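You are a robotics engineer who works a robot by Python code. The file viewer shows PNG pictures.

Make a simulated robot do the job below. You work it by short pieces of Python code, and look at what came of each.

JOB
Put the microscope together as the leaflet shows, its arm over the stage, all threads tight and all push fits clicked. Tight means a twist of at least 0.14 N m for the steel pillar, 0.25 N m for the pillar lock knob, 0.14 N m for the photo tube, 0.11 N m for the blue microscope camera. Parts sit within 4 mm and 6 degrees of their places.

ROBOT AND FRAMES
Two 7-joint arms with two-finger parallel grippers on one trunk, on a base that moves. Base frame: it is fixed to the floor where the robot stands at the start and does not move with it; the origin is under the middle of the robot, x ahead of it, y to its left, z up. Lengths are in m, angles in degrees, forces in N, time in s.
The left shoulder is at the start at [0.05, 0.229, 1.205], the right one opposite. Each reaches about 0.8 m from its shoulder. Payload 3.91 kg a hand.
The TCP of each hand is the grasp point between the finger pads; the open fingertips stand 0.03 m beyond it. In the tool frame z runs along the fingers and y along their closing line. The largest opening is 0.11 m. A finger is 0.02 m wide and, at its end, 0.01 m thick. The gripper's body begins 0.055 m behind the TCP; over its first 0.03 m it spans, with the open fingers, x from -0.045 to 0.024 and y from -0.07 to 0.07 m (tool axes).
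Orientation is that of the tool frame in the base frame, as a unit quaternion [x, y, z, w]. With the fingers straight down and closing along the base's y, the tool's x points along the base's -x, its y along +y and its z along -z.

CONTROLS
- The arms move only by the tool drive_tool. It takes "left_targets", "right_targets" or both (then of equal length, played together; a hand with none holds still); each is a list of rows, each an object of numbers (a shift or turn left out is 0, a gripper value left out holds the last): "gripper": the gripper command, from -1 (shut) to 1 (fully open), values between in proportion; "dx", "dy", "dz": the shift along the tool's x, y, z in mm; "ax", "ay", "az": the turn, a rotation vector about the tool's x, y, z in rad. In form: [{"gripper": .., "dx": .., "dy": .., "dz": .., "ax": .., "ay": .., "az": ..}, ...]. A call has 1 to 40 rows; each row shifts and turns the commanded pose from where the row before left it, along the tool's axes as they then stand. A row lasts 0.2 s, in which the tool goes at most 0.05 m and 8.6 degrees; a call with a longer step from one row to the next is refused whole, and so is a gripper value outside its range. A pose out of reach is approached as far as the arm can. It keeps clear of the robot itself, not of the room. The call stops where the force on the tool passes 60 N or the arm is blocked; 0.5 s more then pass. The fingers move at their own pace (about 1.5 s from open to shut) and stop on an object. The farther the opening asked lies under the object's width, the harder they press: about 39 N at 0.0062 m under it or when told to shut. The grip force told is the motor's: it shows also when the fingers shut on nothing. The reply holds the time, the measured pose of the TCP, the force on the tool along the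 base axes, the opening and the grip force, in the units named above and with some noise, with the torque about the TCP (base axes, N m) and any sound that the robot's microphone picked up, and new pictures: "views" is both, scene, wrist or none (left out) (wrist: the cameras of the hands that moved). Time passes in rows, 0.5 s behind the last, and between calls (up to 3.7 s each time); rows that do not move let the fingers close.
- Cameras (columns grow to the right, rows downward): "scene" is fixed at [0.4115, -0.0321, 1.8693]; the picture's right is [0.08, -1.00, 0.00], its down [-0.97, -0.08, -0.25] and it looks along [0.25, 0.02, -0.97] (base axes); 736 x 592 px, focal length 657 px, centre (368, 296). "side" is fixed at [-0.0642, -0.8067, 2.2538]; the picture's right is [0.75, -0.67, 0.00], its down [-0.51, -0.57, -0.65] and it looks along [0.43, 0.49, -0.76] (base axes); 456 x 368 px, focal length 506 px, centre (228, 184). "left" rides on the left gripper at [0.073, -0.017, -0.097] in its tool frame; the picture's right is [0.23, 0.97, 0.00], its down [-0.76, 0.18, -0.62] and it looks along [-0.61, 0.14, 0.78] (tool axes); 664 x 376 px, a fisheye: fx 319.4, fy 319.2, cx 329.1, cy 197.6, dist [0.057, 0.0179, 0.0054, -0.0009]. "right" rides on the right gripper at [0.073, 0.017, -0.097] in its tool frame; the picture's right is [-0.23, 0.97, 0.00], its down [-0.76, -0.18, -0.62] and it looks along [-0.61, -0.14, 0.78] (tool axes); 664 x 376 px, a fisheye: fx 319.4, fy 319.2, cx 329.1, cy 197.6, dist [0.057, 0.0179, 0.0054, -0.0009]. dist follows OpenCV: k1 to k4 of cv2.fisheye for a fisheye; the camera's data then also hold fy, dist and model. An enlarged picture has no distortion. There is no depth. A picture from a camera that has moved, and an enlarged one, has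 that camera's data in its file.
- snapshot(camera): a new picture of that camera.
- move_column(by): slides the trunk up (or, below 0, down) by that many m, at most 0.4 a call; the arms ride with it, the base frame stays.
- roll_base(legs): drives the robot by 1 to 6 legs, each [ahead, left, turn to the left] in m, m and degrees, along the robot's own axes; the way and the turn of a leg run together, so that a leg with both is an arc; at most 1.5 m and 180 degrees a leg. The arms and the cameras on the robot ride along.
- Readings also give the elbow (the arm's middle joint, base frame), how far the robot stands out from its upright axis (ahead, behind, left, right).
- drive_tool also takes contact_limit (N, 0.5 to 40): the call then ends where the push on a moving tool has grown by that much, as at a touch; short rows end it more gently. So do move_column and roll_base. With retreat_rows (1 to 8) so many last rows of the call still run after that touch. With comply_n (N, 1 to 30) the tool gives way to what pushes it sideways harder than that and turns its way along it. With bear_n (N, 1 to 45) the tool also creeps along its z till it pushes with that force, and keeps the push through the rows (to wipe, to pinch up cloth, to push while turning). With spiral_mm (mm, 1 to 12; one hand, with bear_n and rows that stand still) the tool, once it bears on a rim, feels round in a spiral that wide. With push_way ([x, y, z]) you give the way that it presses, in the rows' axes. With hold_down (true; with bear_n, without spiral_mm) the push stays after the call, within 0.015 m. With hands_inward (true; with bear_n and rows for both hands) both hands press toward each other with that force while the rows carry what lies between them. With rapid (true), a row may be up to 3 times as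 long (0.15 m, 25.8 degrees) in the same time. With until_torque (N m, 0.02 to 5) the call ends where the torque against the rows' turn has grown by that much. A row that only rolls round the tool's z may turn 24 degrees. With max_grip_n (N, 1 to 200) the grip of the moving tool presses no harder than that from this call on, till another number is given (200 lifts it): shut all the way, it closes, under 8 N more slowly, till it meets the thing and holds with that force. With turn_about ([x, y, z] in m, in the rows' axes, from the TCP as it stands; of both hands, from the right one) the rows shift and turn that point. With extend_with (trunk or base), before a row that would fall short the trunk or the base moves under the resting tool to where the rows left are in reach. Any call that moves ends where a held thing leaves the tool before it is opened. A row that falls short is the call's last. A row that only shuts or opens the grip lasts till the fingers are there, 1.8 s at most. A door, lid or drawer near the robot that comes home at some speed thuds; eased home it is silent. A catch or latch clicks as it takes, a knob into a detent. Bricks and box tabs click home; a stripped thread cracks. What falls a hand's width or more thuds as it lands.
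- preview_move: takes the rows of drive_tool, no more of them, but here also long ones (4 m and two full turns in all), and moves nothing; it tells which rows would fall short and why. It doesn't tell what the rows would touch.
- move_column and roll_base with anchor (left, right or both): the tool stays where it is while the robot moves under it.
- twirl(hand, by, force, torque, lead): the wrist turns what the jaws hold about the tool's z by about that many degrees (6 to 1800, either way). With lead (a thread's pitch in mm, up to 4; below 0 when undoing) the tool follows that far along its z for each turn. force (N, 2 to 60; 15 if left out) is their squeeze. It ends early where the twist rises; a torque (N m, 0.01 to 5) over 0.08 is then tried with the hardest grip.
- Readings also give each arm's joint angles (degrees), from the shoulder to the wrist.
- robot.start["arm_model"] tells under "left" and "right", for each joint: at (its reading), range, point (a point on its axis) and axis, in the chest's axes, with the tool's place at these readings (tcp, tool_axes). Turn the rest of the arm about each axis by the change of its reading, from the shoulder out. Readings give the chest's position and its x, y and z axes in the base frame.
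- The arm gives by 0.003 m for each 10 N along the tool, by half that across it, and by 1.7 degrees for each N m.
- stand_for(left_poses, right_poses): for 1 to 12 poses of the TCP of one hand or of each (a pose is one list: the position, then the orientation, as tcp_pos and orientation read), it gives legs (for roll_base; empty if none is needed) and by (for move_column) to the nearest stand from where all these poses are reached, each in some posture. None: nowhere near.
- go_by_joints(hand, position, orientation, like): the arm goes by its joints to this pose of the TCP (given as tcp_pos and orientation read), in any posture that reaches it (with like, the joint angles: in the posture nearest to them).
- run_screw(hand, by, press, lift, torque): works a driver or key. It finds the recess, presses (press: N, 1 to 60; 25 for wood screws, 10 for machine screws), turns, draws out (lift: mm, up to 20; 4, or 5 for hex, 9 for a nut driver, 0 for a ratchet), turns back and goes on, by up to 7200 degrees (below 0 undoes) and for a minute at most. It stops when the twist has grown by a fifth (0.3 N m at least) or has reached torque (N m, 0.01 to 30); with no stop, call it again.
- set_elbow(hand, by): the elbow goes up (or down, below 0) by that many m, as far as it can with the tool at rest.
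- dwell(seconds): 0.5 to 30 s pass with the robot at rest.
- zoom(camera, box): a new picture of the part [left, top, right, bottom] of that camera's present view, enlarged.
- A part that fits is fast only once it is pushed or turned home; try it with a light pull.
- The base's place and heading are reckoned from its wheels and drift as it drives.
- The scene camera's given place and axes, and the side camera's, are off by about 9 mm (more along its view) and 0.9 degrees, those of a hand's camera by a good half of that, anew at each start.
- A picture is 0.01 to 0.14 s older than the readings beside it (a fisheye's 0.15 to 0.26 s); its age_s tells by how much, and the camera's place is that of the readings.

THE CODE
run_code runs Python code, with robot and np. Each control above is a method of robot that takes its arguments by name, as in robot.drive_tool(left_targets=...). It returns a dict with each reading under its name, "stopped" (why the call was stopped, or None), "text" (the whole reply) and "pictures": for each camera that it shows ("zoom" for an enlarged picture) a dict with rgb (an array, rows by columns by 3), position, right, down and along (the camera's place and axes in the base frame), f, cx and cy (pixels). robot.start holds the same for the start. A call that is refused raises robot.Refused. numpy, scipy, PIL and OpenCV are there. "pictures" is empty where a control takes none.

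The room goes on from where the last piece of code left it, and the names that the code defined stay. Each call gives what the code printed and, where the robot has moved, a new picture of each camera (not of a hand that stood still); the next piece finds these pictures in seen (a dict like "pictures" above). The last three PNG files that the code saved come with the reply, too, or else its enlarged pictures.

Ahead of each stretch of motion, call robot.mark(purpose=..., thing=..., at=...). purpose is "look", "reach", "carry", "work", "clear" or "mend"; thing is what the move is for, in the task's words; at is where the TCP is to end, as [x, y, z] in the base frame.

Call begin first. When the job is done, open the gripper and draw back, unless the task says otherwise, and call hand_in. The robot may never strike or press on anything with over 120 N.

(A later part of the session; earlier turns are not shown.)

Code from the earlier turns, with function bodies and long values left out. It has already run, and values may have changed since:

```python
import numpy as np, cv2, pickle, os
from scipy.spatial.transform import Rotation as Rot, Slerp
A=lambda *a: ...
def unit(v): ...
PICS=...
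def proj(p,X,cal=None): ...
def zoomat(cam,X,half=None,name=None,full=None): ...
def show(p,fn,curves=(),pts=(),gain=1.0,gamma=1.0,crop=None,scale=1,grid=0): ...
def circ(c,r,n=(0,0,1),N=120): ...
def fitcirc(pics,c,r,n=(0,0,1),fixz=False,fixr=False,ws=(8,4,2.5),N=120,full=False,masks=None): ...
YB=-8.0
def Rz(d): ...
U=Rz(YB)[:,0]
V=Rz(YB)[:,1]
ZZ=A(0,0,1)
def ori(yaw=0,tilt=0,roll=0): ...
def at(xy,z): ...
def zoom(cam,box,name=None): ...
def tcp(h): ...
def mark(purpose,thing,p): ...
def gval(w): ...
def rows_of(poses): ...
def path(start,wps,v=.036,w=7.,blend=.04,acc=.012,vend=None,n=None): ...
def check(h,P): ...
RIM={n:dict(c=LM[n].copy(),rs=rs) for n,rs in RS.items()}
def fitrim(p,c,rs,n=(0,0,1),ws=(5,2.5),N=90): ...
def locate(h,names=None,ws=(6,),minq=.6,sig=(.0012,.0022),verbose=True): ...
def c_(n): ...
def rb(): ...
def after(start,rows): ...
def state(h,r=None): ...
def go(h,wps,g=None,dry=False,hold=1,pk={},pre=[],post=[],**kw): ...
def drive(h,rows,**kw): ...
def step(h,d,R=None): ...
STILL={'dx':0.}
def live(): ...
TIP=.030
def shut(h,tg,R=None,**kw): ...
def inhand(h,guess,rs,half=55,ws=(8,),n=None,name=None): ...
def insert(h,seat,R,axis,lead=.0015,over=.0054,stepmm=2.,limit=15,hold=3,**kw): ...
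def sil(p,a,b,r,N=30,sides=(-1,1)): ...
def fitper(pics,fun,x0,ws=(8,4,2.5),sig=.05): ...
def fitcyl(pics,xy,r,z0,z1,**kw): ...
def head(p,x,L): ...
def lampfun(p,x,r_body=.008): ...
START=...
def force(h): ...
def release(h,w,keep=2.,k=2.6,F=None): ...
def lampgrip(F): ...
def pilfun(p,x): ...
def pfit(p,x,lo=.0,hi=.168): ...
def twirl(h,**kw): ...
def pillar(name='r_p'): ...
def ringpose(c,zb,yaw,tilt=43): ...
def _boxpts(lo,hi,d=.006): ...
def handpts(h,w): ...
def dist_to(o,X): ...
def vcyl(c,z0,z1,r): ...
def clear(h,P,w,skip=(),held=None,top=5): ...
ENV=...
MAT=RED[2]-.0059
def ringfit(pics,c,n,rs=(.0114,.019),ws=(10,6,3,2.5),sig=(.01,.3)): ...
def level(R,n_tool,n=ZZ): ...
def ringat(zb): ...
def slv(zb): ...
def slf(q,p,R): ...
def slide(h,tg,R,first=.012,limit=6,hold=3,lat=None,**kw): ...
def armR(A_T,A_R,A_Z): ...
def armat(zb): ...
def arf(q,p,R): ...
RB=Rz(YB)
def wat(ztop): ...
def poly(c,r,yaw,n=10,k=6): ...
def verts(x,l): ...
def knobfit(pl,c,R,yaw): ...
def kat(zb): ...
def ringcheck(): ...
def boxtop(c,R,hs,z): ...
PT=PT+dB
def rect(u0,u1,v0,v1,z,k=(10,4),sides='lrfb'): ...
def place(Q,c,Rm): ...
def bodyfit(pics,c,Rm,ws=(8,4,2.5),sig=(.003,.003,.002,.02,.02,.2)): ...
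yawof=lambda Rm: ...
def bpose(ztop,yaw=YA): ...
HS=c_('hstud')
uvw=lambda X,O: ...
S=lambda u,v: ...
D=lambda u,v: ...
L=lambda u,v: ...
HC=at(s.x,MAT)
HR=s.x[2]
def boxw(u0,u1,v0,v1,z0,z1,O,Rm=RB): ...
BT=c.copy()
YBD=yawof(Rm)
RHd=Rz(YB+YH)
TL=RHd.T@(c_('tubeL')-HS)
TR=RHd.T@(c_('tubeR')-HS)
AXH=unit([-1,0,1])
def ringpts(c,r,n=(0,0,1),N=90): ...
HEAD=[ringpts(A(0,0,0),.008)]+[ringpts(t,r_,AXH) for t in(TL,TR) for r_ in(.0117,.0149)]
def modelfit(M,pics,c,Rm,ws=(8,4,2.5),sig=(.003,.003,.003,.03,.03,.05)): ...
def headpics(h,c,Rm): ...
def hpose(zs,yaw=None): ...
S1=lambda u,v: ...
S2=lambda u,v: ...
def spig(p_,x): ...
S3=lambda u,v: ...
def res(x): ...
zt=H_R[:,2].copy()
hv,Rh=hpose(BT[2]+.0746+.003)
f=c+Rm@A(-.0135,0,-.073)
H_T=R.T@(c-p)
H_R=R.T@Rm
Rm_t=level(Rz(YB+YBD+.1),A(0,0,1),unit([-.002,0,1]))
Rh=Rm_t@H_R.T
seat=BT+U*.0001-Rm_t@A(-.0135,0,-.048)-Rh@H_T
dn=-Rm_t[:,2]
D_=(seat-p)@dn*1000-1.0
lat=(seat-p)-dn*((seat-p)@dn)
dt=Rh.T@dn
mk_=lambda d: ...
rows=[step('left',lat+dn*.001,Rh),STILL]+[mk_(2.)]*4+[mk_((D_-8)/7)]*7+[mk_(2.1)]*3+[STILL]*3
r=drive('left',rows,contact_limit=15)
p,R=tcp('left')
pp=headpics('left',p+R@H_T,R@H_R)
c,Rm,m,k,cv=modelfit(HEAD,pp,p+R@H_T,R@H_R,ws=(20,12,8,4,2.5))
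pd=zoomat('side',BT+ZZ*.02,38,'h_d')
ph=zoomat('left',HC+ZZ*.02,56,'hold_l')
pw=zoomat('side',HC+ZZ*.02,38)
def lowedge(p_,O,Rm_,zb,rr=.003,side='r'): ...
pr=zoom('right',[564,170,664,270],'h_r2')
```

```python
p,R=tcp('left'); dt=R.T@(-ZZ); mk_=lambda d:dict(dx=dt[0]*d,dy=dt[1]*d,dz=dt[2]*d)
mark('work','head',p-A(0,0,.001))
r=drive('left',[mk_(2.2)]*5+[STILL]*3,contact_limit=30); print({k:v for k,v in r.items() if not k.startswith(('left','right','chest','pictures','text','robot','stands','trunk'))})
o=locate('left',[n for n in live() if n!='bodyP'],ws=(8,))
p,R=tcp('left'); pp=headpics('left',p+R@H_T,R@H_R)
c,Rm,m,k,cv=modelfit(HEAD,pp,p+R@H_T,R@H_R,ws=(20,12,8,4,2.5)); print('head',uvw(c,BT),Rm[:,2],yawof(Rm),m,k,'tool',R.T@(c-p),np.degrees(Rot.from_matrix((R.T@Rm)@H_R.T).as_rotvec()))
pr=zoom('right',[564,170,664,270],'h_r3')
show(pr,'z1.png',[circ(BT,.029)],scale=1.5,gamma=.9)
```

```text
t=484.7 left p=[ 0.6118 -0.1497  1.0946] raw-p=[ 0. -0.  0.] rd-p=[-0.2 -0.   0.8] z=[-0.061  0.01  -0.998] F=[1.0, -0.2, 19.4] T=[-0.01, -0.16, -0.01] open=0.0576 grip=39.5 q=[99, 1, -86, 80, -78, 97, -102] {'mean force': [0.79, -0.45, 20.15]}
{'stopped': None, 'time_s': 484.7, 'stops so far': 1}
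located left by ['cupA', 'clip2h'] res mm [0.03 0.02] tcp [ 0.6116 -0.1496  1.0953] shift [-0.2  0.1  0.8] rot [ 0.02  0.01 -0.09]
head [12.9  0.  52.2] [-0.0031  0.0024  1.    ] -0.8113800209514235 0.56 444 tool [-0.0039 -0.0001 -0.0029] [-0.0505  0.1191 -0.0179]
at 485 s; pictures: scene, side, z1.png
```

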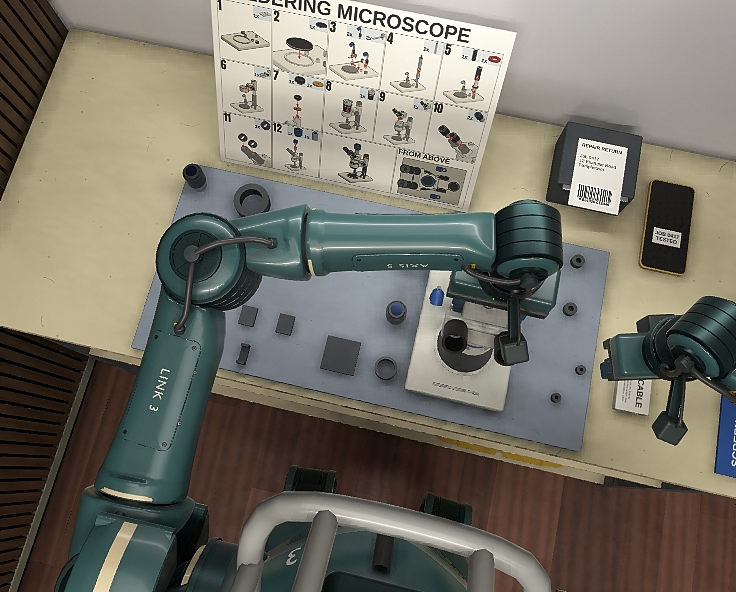

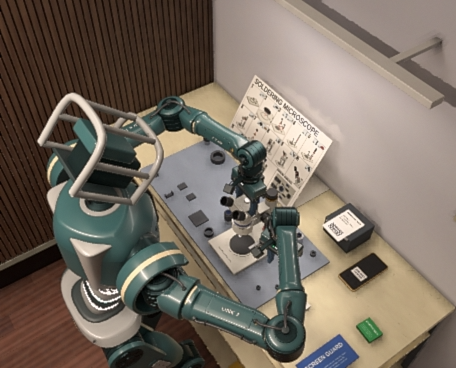

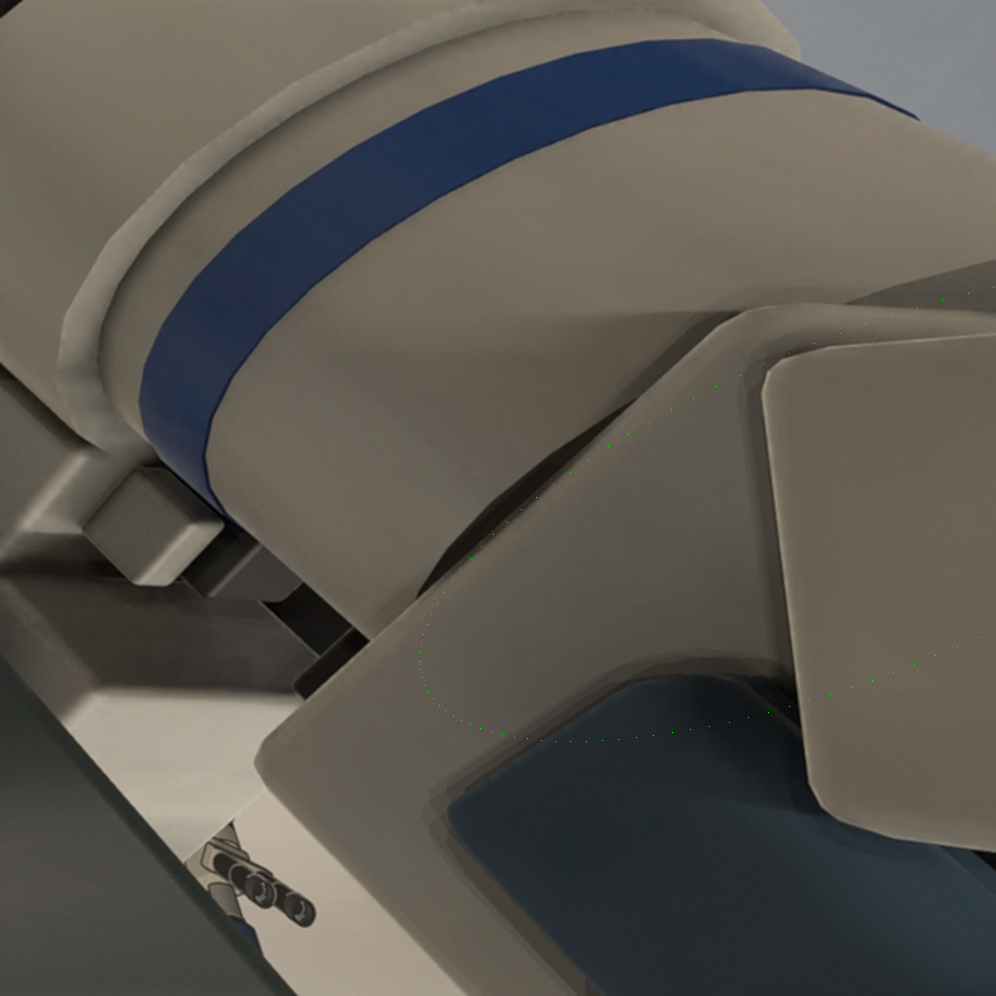

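```python
HP=c.copy()+A(0,0,.0002); RHP=level(Rm,A(0,0,1)); 
def headenv():
    global AXW,ML,MR
    AXW=RHP@AXH; ML=HP+RHP@TL; MR=HP+RHP@TR
    ENV['head']=('box',HP+RHP@A(-.013,0,-.030),RHP,(.033,.029,.022)); ENV['hstud']=vcyl(HP,HP[2]-.008,HP[2],.009)
    ENV['headP']=('box',HP+RHP@A(-.0352,0,-.0209),RHP@Rot.from_euler('y',-45,degrees=True).as_matrix(),(.0155,.047,.007))
    ENV['tubeL']=('cyl',ML-AXW*.028,ML,.015); ENV['tubeR']=('cyl',MR-AXW*.028,MR,.015)
headenv(); ENV.pop('pstud',None); print(ML,MR,AXW, ENV['leaflet'])
RT=RHP@Rot.from_euler('y',-45,degrees=True).as_matrix()@RB.T   # takes the upright part to the tube's axis
def pv(h,wps):
    P=[tcp(h)]+wps; t=robot.preview_move(**{h+'_targets':rows_of(P)})['text']; return t[:330].replace('\n',' ')
for h in('left','right'):
  for al in(0,15,25,35):
    for nm,M in(('L',ML),('R',MR)):
        Rr=RT@ori(0,-al); g=M+AXW*.075
        print(h,al,nm,pv(h,[(g+A(0,0,.03),Rr),(g,Rr),(M+AXW*.03,Rr)]))
```

```text
[ 0.5592 -0.1101  1.1031] [ 0.5497 -0.1713  1.1031] [-0.6988  0.1083  0.7071] ('box', array([0.9367, 0.0511, 0.9821]), array([[ 0.1341,  0.538 ,  0.8322],
       [ 0.991 , -0.0728, -0.1126],
       [ 0.    ,  0.8398, -0.5429]]), (0.215, np.float64(0.1483058077927095), 0.004))
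left 0 L every row is in reach
left 0 R every row is in reach
left 15 L every row is in reach
left 15 R every row is in reach
left 25 L every row is in reach
left 25 R every row is in reach
left 35 L every row is in reach
left 35 R every row is in reach
right 0 L every row is in reach
right 0 R right hand would fall short: row 1, 2, 3 (row 1: joint 4 at its end (1 is at the shoulder); short by 0.074 m and 16.0 degrees; the last pose is in reach with the trunk moved by -0.05 m; with extend_with the robot looks for a place from which the rows are in reach)
right 15 L every row is in reach
right 15 R every row is in reach
right 25 L every row is in reach
right 25 R every row is in reach
right 35 L every row is in reach
right 35 R every row is in reach
at 485 s; pictures: scene, side
```

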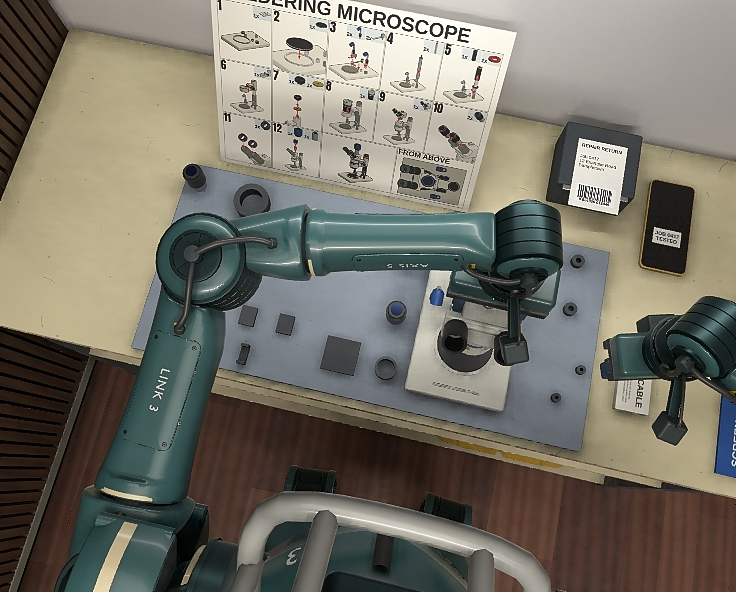

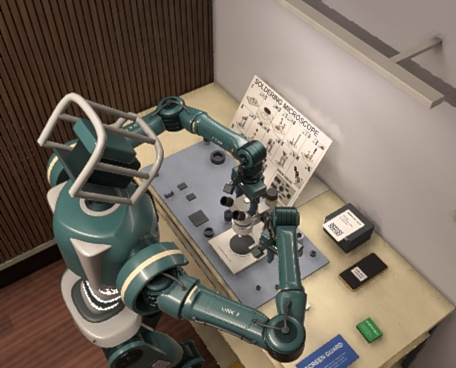

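```python
CB=c_('cupB'); print(uvw(CB,PT),uvw(c_('ptube'),CB), ENV['cupB'])
def cuppose(C,al,phi,tip=None):
    Rr=Rz(phi)@ori(0,-al); tip=.002+.010*abs(np.sin(np.radians(al))) if tip is None else tip
    mid=at(C,MAT+.009); s_=(MAT+.009-MAT-tip)/np.cos(np.radians(al))
    return mid+Rr[:,2]*(s_-TIP),Rr
def mind(h,P,w,skip):
    H=handpts(h,w); best=(9,)
    for p_,R_ in P:
        for hn,Q in H.items():
            X=p_+Q@R_.T
            for n_,o_ in ENV.items():
                if n_ in skip or (n_=='mat' and hn=='finger'): continue
                d=dist_to(o_,X).min()
                if d<best[0]: best=(d,hn,n_)
    return best
for al in(-20,-10,0,10,20,30):
    out=[]
    for phi in range(-180,180,15):
        g,Rr=cuppose(CB,al,phi); b=mind('right',[(g,Rr),(g+A(0,0,.03),Rr)],.044,('cupB',)); out.append((round(b[0]*1000),phi,b[1],b[2]))
    print(al,sorted(out,reverse=True)[:6])
show(zoom('side',[20,130,260,324]),'z1.png',[circ(A(.209,-.026,z_),.13) for z_ in(1.1,1.2,1.3)],scale=2)
```

```text
[  74.9    0.5 -174.8] [-15.2 -85.3  30.4] ('cyl', array([ 0.7814, -0.1753,  0.8611]), array([ 0.7814, -0.1753,  0.8761]), 0.017)
-20 [(30, -180, 'finger', 'leaflet'), (19, 165, 'body', 'leaflet'), (7, 120, 'camera', 'parcel'), (5, -105, 'body', 'armT'), (4, 105, 'body', 'armT'), (1, 150, 'camera', 'parcel')]
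-10 [(23, -180, 'body', 'armT'), (20, 165, 'body', 'armT'), (13, 150, 'body', 'armT'), (8, 135, 'body', 'armT'), (8, 120, 'body', 'armT'), (8, -120, 'body', 'armT')]
0 [(4, 165, 'wrist', 'knobP'), (4, -30, 'wrist', 'knobP'), (4, -45, 'wrist', 'knobP'), (4, -165, 'wrist', 'knobP'), (4, -180, 'wrist', 'knobP'), (-1, 135, 'body', 'armT')]
10 [(17, -30, 'finger', 'leaflet'), (17, -45, 'body', 'leaflet'), (8, -60, 'body', 'armT'), (7, 60, 'camera', 'armT'), (2, -15, 'camera', 'armT'), (-5, 45, 'camera', 'armT')]
20 [(17, -60, 'finger', 'base'), (15, -45, 'body', 'leaflet'), (9, -15, 'camera', 'armT'), (9, -30, 'body', 'leaflet'), (7, 60, 'camera', 'armT'), (5, 75, 'body', 'armT')]
30 [(15, -45, 'body', 'leaflet'), (15, -60, 'body', 'ptube'), (11, -75, 'body', 'ptube'), (5, -15, 'body', 'leaflet'), (2, 90, 'body', 'armT'), (1, 60, 'body', 'leaflet')]
at 485 s; pictures: z1.png
```

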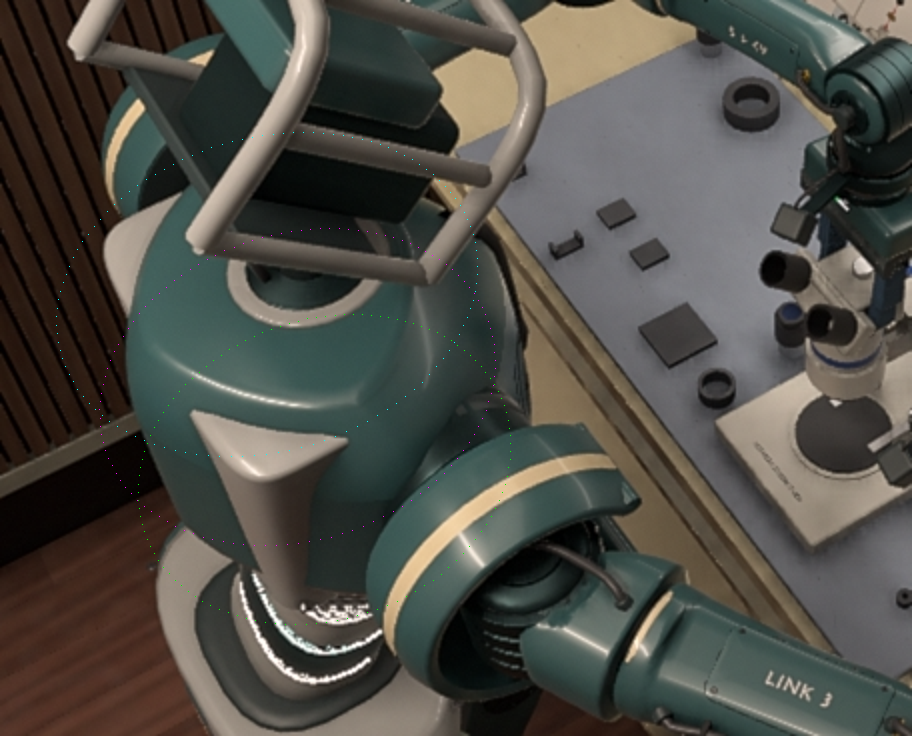

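```python
EA,EB=c_('epA'),c_('epB')
pe=[zoomat('left',EB-ZZ*.028,56),zoomat('side',EB-ZZ*.028,38),zoomat('side',EA-ZZ*.028,38),zoomat('scene',EA-ZZ*.028,62),PICS['hold_l'],PICS['l_head']]
def epcurves(T,a=ZZ): return [circ(T,.012,a),circ(T-a*.001,.013,a),circ(T-a*.006,.0135,a),circ(T-a*.008,.015,a),circ(T-a*.034,.015,a),circ(T-a*.056,.0115,a)]
u,v=proj(PICS['l_head'],EB-ZZ*.025); show('l_head','z1.png',epcurves(EB),crop=(u-110,v-110,u+110,v+110),scale=4.5,gamma=.55)
u,v=proj(PICS['hold_l'],EB-ZZ*.025); show('hold_l','z2.png',epcurves(EB),crop=(u-110,v-110,u+110,v+110),scale=4.5,gamma=.55)
def eppose(T,al,phi):
    Rr=Rz(phi)@ori(0,-al); mid=T-ZZ*.016
    return mid+Rr[:,2]*(.010-TIP),Rr
for nm,fn,C,w in(('epB',eppose,EB,.044),('epA',eppose,EA,.044),('cupA',cuppose,c_('cupA'),.046)):
    for al in(25,30):
        out=[]
        for phi in range(0,165,15):
            g,Rr=fn(C,al,phi); b=mind('left',[(g,Rr),(g+A(0,0,.04),Rr),(g-Rr[:,2]*.04,Rr)],w,(nm,)+(('epA',) if nm=='cupA' else ())); ck=check('left',path(tcp('left'),[(g+A(0,0,.15),Rr),(g,Rr)]))
            out.append(f"{phi}: {b[0]*1000:.0f} {b[1]}/{b[2]} {ck[7:26]} j4={ck.split('[')[1].split()[3]}")
        print(nm,al,*out,sep='\n   ')
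```

```text
epB
   25
   0: 28 body/leaflet margin 0 err 85.9 e j4=27.
   15: 22 body/leaflet margin 0 err 38.0 e j4=15.
   30: 27 body/leaflet margin 0 err 36.7 e j4=2.
   45: 22 body/leaflet margin 0 err 37.1 e j4=2.
   60: 31 finger/leaflet margin 0 err 26.4 e j4=2.
   75: 30 finger/leaflet margin 5 err 15.3 e j4=24.
   90: 33 finger/leaflet margin 21 err 0.0 e j4=26.
   105: 33 finger/leaflet margin 24 err 0.0 e j4=43.
   120: 36 finger/leaflet margin 24 err 0.0 e j4=55.
   135: 34 finger/hholder margin 24 err 0.0 e j4=65.
   150: 32 finger/hholder margin 24 err 0.0 e j4=72.
epB
   30
   0: 21 body/leaflet margin 0 err 92.6 e j4=25.
   15: 16 body/leaflet margin 0 err 50.5 e j4=14.
   30: 21 body/leaflet margin 0 err 55.6 e j4=7.
   45: 17 body/leaflet margin 0 err 52.9 e j4=4.
   60: 31 body/leaflet margin 0 err 39.3 e j4=2.
   75: 30 finger/leaflet margin 8 err 25.5 e j4=19.
   90: 33 finger/leaflet margin 4 err 0.6 el j4=6.
   105: 33 finger/leaflet margin 24 err 0.0 e j4=40.
   120: 36 finger/leaflet margin 24 err 0.0 e j4=55.
   135: 34 finger/hholder margin 24 err 0.0 e j4=66.
   150: 32 finger/hholder margin 24 err 0.0 e j4=75.
epA
   25
   0: -1 body/armK margin 21 err 0.0 e j4=70.
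   15: 4 body/armK margin 24 err 0.0 e j4=74.
   30: 11 finger/base margin 24 err 0.0 e j4=79.
   45: 13 finger/sockLLhead margin 24 err 0.0 e j4=84.
   60: 16 finger/base margin 24 err 0.0 e j4=90.
   75: 20 camera/armK margin 24 err 0.0 e j4=97.
   90: 26 camera/armK margin 24 err 0.0 e j4=102.
   105: 20 finger/base margin 24 err 0.0 e j4=107.
   120: 16 finger/base margin 24 err 0.0 e j4=112.
   135: 14 finger/base margin 24 err 0.0 e j4=114.
   150: 11 finger/base margin 24 err 0.0 e j4=116.
epA
   30
   0: -1 body/armK margin 17 err 0.0 e j4=64.
   15: 6 body/armK margin 22 err 0.0 e j4=68.
   30: 11 finger/base margin 24 err 0.0 e j4=74.
   45: 12 finger/sockLLhead margin 24 err 0.0 e j4=81.
   60: 17 finger/sockLLhead margin 24 err 0.0 e j4=89.
   75: 21 finger/base margin 24 err 0.0 e j4=96.
   90: 27 finger/base margin 24 err 0.0 e j4=103.
   105: 21 finger/base margin 24 err 0.0 e j4=109.
   120: 17 finger/base margin 24 err 0.0 e j4=114.
   135: 14 finger/base margin 22 err 0.0 e j4=117.
   150: 11 finger/base margin 21 err 0.0 e j4=119.
cupA
   25
   0: -0 finger/base margin 24 err 0.0 e j4=90.
   15: -2 finger/base margin 24 err 0.0 e j4=93.
   30: -1 finger/base margin 24 err 0.0 e j4=97.
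   45: 2 finger/base margin 24 err 0.0 e j4=102.
   60: 8 finger/base margin 24 err 0.0 e j4=108.
   75: 13 camera/headP margin 24 err 0.0 e j4=113.
   90: 20 camera/headP margin 20 err 0.0 e j4=118.
   105: 15 finger/base margin 15 err 0.0 e j4=122.
   120: 8 finger/base margin 11 err 0.0 e j4=126.
   135: 2 finger/base margin 9 err 0.0 el j4=128.
   150: -1 finger/base margin 9 err 0.0 el j4=129.
cupA
   30
   0: -0 finger/base margin 24 err 0.0 e j4=85.
   15: -2 finger/base margin 24 err 0.0 e j4=89.
   30: -1 finger/base margin 24 err 0.0 e j4=94.
   45: 3 finger/base margin 24 err 0.0 e j4=100.
   60: 8 finger/base margin 24 err 0.0 e j4=106.
   75: 15 finger/base margin 24 err 0.0 e j4=112.
   90: 24 finger/base margin 19 err 0.0 e j4=118.
   105: 15 finger/base margin 13 err 0.0 e j4=124.
   120: 8 finger/base margin 9 err 0.0 el j4=128.
   135: 3 finger/base margin 6 err 0.0 el j4=130.
   150: -1 finger/base margin 5 err 0.0 el j4=131.
at 485 s; pictures: z1.png, z2.png
```

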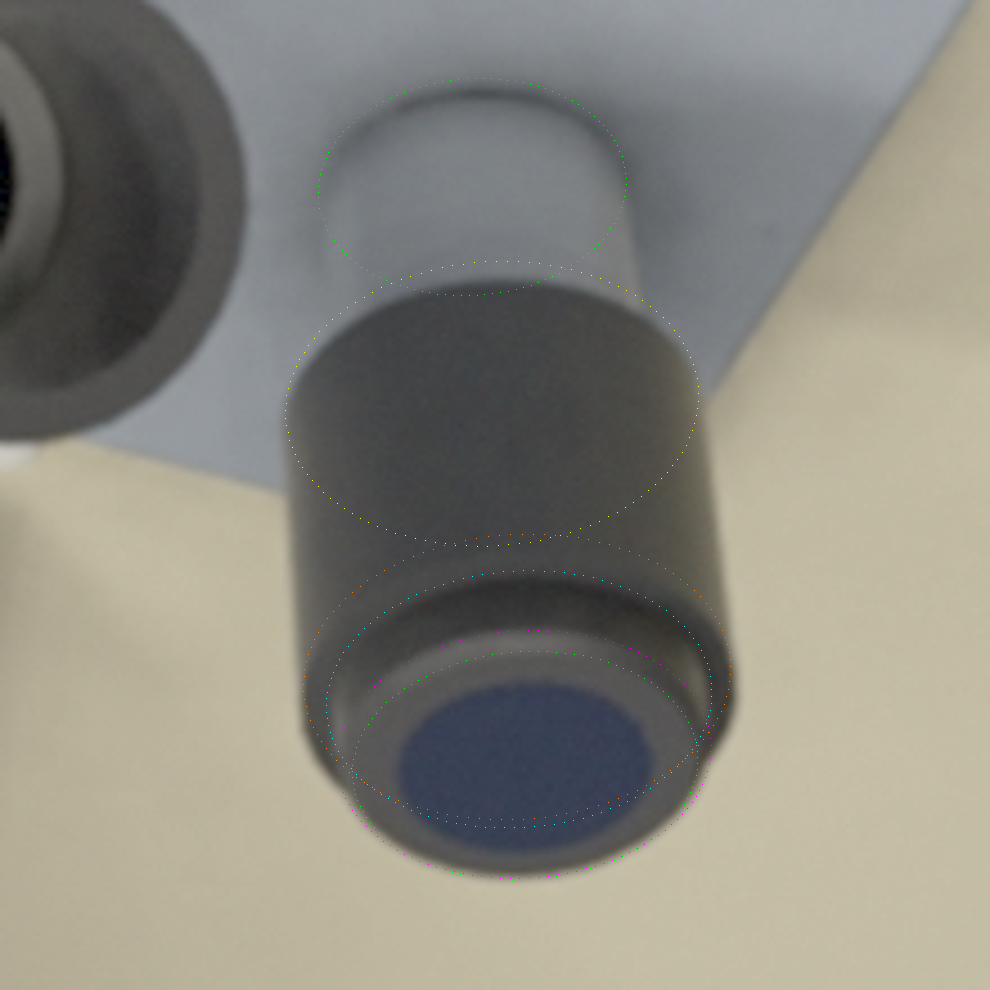

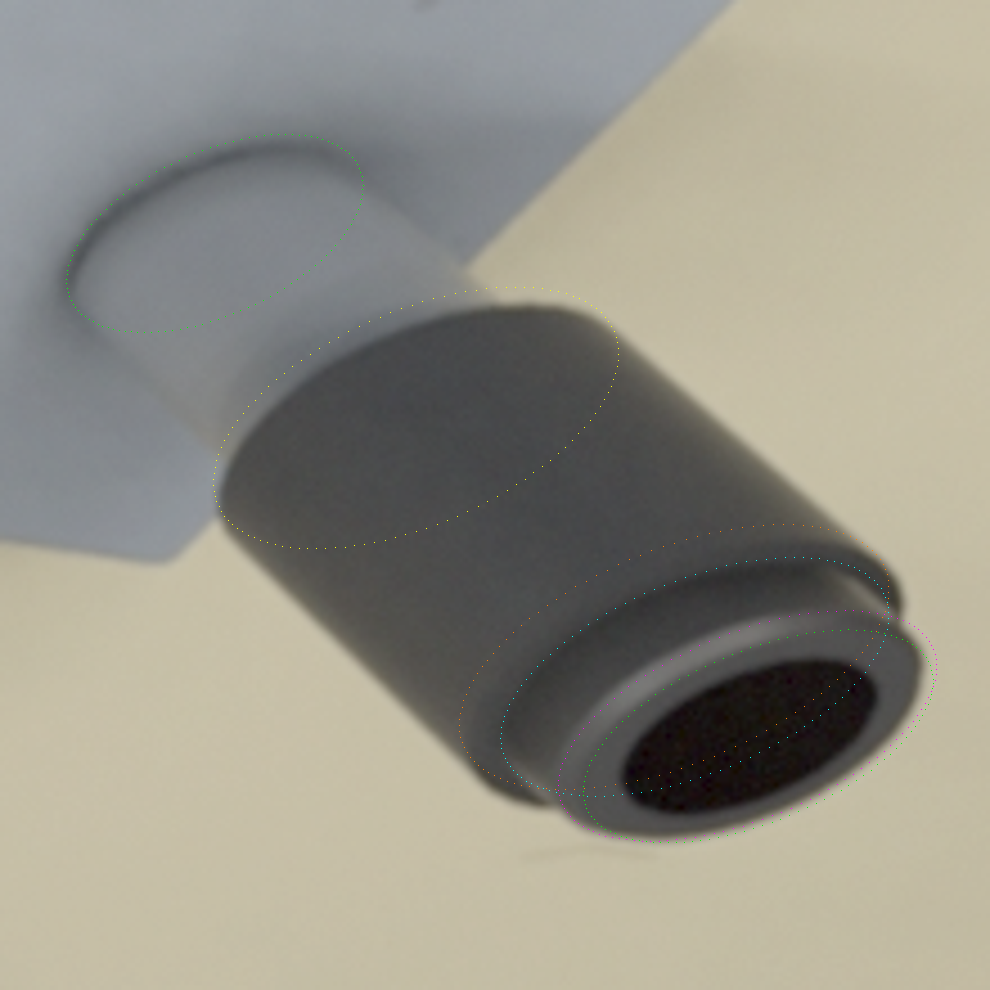

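```python
RIM['bodyP']['gone']=True
RIM['hholder']=dict(c=A(.8089,.2021,.8818),rs=[.0183,.02824])
ge,Re=eppose(EB,30,110)
pre,p,R=release('left',.074)
hv=ge-Re[:,2]*.028
wps=[(p+A(0,0,.06),R),(at(p+V*.09+U*.02,p[2]+.06),ori(10)),(hv-Re[:,2]*.07+A(0,0,.02),Re),(hv,Re)]
pk=dict(blend=[.015,.05,.05],vend=.008,w=8)
P=path(after(START['left'],pre),wps,**pk); print(len(P),clear('left',P[:8],.074,top=5),clear('left',P[8:],.05,top=5)); print(check('left',P))
mark('reach','eyepiece',ge)
r=go('left',wps,g=[(.35,.046)],pre=pre,hold=4,pk=pk)
o=locate('left',ws=(8,))
pl=zoomat('left',EB-ZZ*.01,60); show(pl,'z1.png',epcurves(EB),gamma=.6,scale=1.3)
pa=zoomat('scene',HP-U*.03,62,'hp_s'); pb=zoomat('side',HP-U*.03,38,'hp_d')
c,Rm,m,k,cv=modelfit(HEAD,[pa,pb],HP,RHP,ws=(8,4,2.5)); print('head',uvw(c,BT),Rm[:,2],yawof(Rm),m,k)
show(pa,'z2.png',[cv],scale=1.4,gamma=.7); show(pb,'z3.png',[cv],scale=2,gamma=.7)
```

```text
25 clear: headP 4 (finger@1.5), head 8 (finger@0), tubeR 16 (finger@2), tubeL 16 (finger@2), bodyP 20 (finger@0) clear: epB 11 (finger@16), mat 50 (finger@16), leaflet 53 (finger@16), hholder 66 (finger@16), head 96 (finger@0)
model: margin 23 err 0.0 elbow z>=1.15 q=[ 75.  52. -81.  47. -65.  76. -82.]
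t=491.0 left p=[0.8292 0.3176 0.9417] raw-p=[-1.1  0.8 -0.4] rd-p=[-0.6  0.5 -1.5] z=[ 0.097 -0.484 -0.87 ] F=[-0.1, 0.6, 0.0] T=[0.05, -0.02, 0.0] open=0.0457 grip=0.0 q=[74, 52, -80, 47, -66, 76, -82] {'mean force': [-0.2, -0.37, -0.12]}
located left by ['epB', 'hholder'] res mm [0.02 0.19] tcp [0.8285 0.3178 0.9403] shift [ 0.4 -0.6 -1. ] rot [ 0.01 -0.03  0.04]
head [13.2 -0.5 52.3] [-0.0003 -0.0008  1.    ] -1.7593796884795143 0.26 897
at 491 s; pictures: scene, left, side, z1.png, z2.png, z3.png
```

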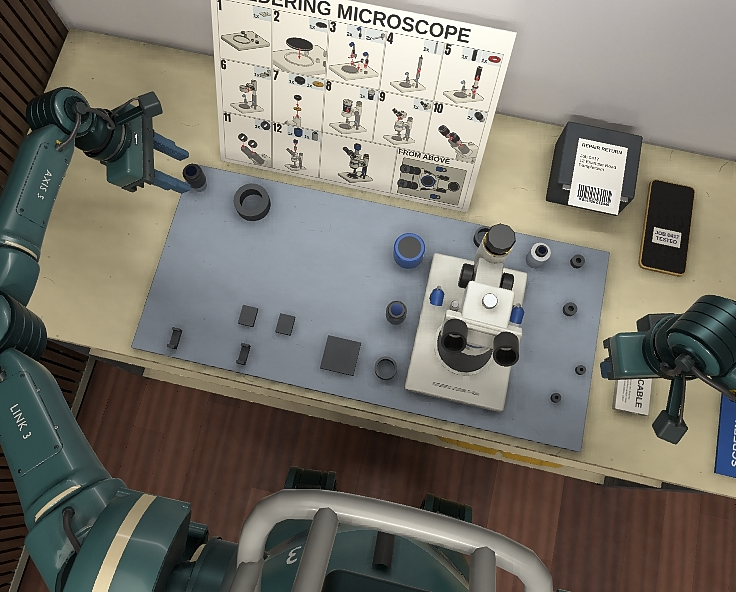

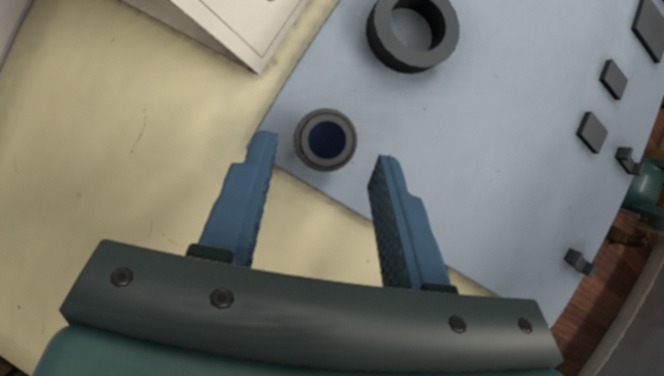

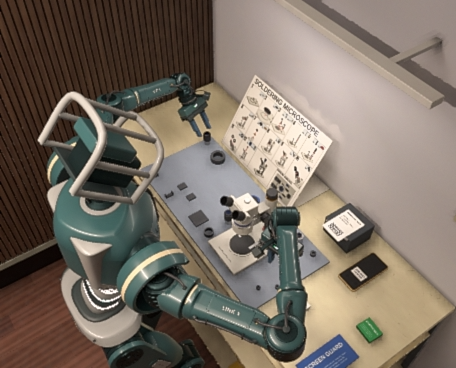

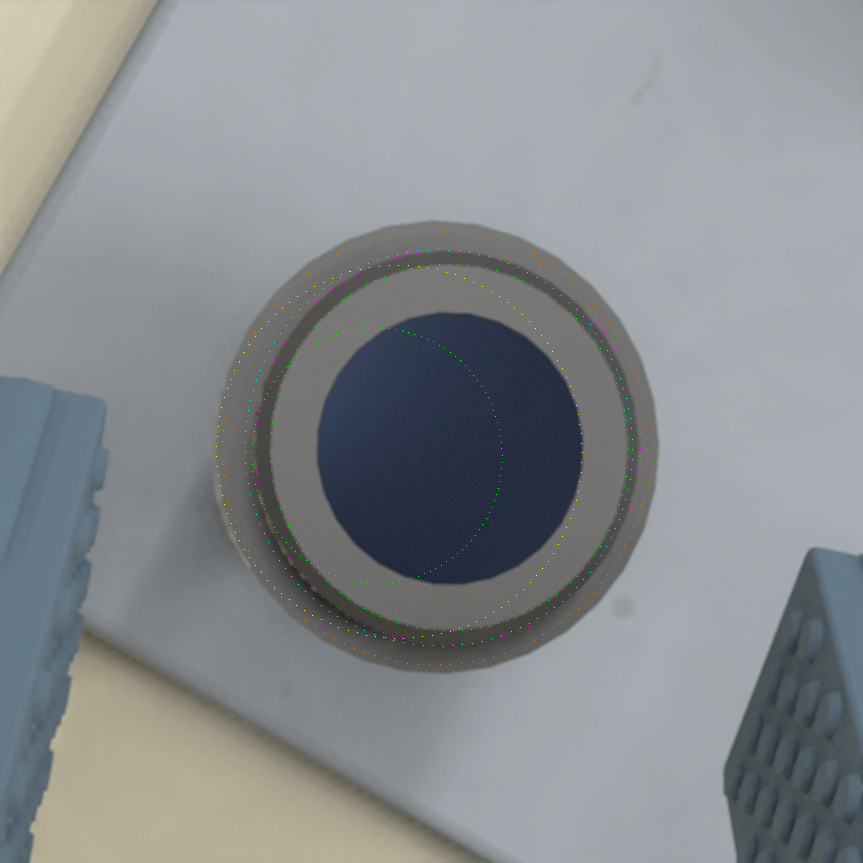

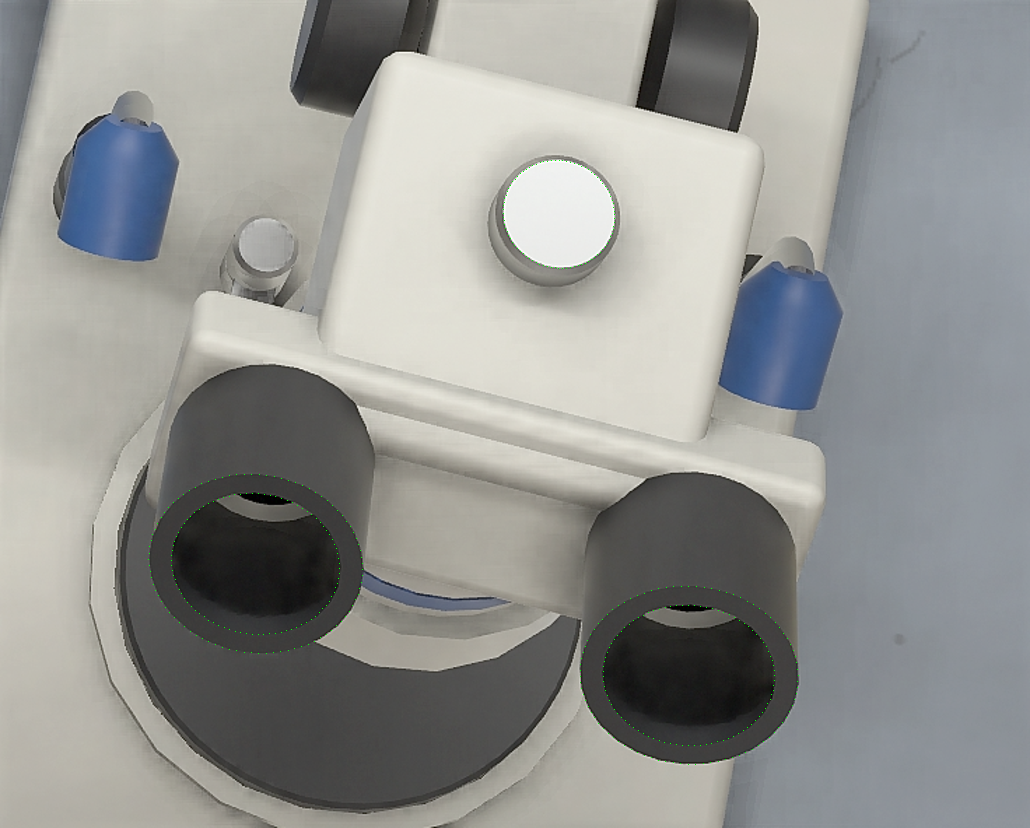

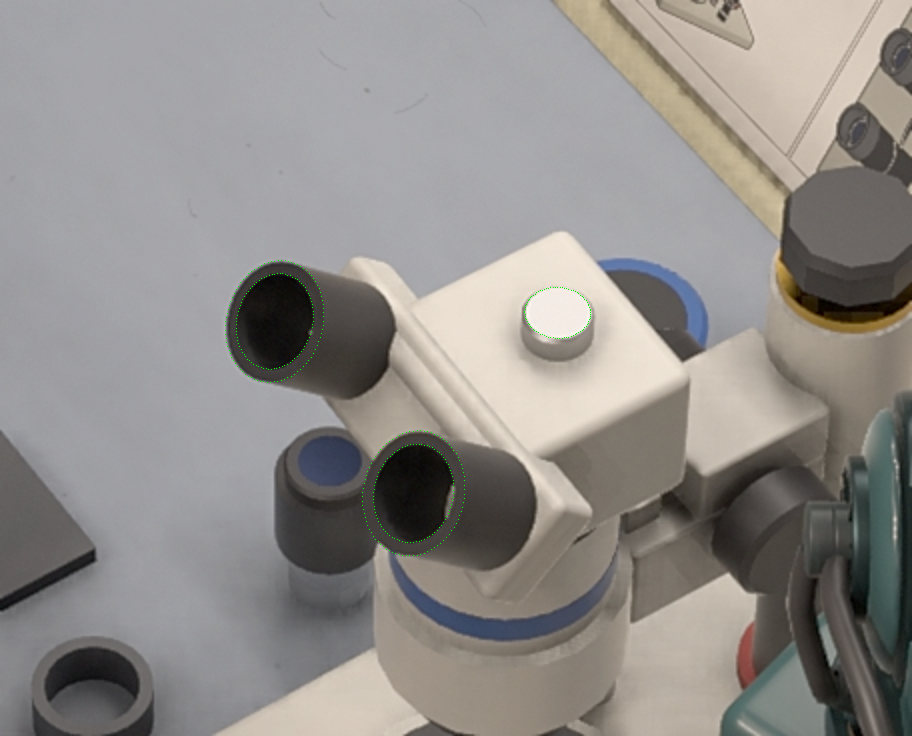

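```python
HP=c.copy(); RHP=level(Rm,A(0,0,1)); headenv()
RT=RHP@Rot.from_euler('y',-45,degrees=True).as_matrix()@RB.T
RIM['hstudP']=dict(c=HP.copy(),rs=[.008]); RIM['ML']=dict(c=ML.copy(),rs=[.0117,.0149],n=AXW.copy()); RIM['MR']=dict(c=MR.copy(),rs=[.0117,.0149],n=AXW.copy())
print(fitcirc([pl],EB-ZZ*.005,.015,fixr=True,ws=(6,3,2.5))[0]-EB)
EPM=[ringpts(A(0,0,0),.0089),ringpts(A(0,0,0),.012),ringpts(A(0,0,-.001),.013),ringpts(A(0,0,-.0052),.01495)]
r=go('left',[(ge,Re)],g=.040,hold=1,pk=dict(v=.014,acc=.005),post=[dict(gripper=gval(.022)),STILL,STILL,STILL])
o=locate('left',['hholder'],ws=(8,))
p,R=tcp('left'); pl=zoomat('left',EB-ZZ*.005,60); pa=zoomat('scene',EB-ZZ*.01,62)
c,Rm,m,k,cv=modelfit(EPM,[pl],EB,np.eye(3),ws=(16,8,4,2.5),sig=(.003,.003,.003,.02,.02,.001)); print('ep',(c-EB)*1000,Rm[:,2],m,k)
E_T=R.T@(c-p); E_N=R.T@Rm[:,2]; print(E_T,E_N,R.T@ZZ)
show(pl,'z1.png',[cv],gamma=.6,scale=1.3); show(pa,'z2.png',epcurves(EB),gamma=.6,scale=1.3)
```

```text
[ 0.0005  0.0002 -0.0021]
t=493.6 left p=[0.8323 0.3038 0.9174] raw-p=[-0.1  0.3 -0.4] rd-p=[-0.7  1.1 -0.5] z=[ 0.103 -0.49  -0.866] F=[0.4, 0.7, 0.0] T=[-0.01, 0.02, -0.02] open=0.0296 grip=38.8 q=[72, 50, -80, 46, -65, 73, -83] {'mean force': [0.26, 0.02, 0.06]}
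located left by ['hholder'] res mm [0.01] tcp [0.8323 0.3039 0.9172] shift [ 0.1 -0.3  0.1] rot [-0.01 -0.    0.  ]
ep [ 0.0148 -0.1661 -0.6856] [ 0.007  -0.038   0.9993] 0.46 318
[ 0.0081 -0.      0.0066] [ 0.5342  0.0006 -0.8453] [ 0.5012 -0.0004 -0.8653]
at 494 s; pictures: scene, left, side, z1.png, z2.png
```

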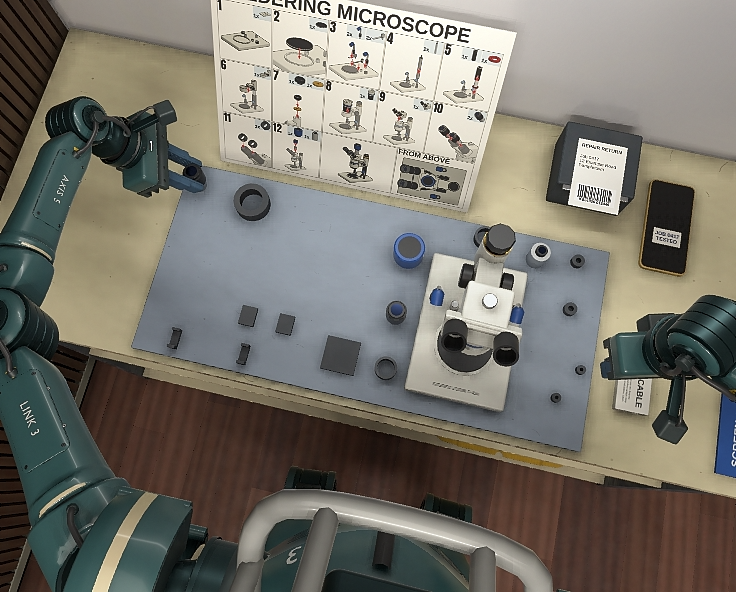

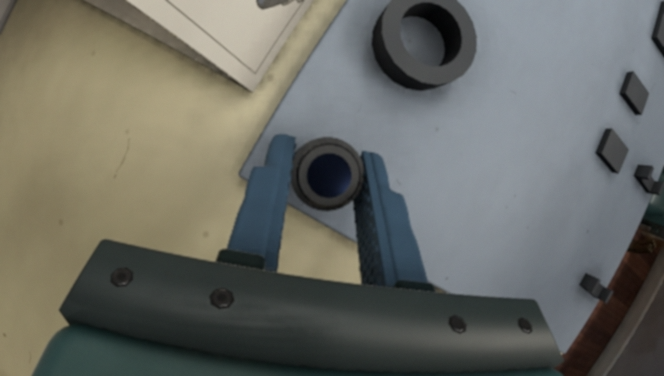

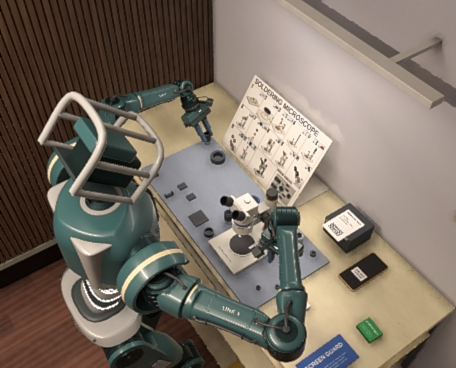

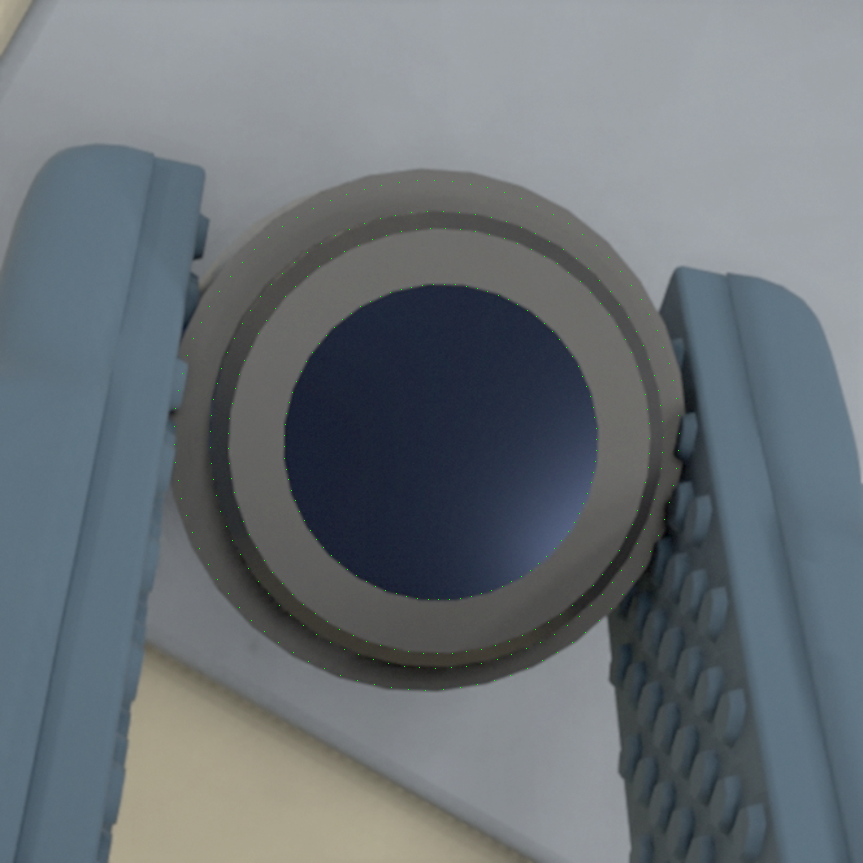

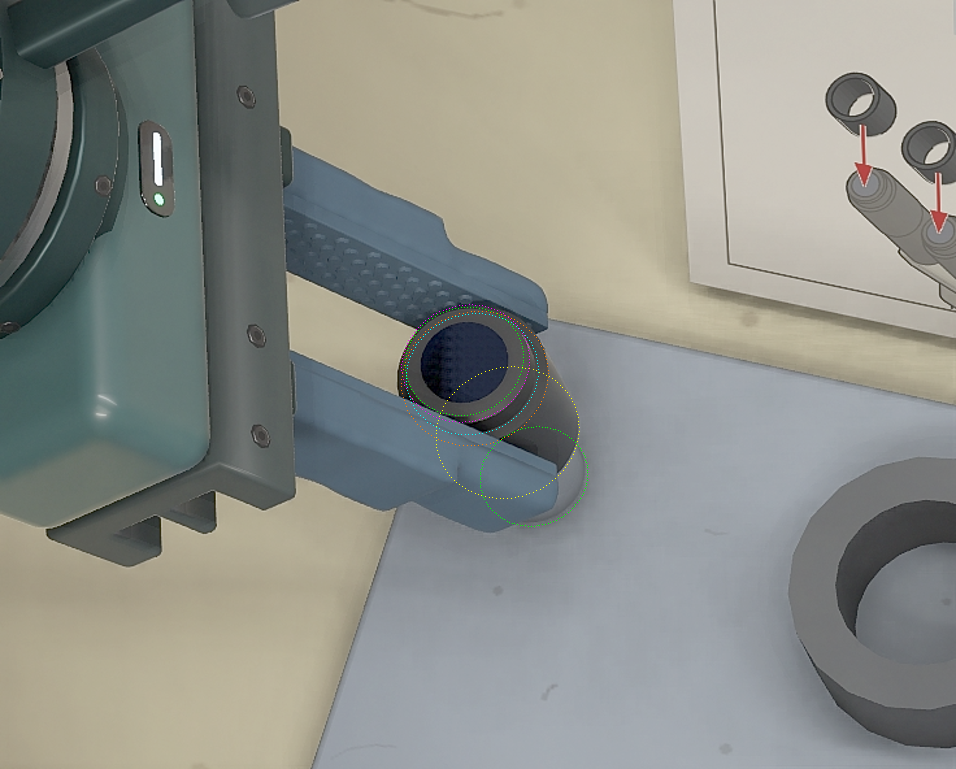

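```python
c,q,m=fitrim(pl,EB,[.0089,.012],ws=(8,)); E_T=R.T@(c-p); E_N=R.T@ZZ; print(E_T,E_N,q)
cp=A(.209,-.026,0); Rc=Rz(-7.3)
def cline(xf,z): return cp+np.array([[xf,y,z] for y in np.linspace(-.1,.1,40)])@Rc.T
def vline(xf,y=0): return cp+np.array([[xf,y,z] for z in np.linspace(1.05,1.4,70)])@Rc.T
s1=zoom('scene',[250,400,490,592]); show(s1,'z1.png',[cline(x_,1.24) for x_ in(.12,.14,.16,.18)],scale=1.5,gamma=.6)
s2=zoom('side',[90,160,210,257]); show(s2,'z2.png',[vline(x_) for x_ in(.12,.14,.16,.18)]+[cline(.14,1.24)],scale=2.2,gamma=.7)
```

```text
[ 0.0084 -0.0001  0.006 ] [ 0.5012 -0.0004 -0.8653] 1.0
at 494 s; pictures: z1.png, z2.png
```

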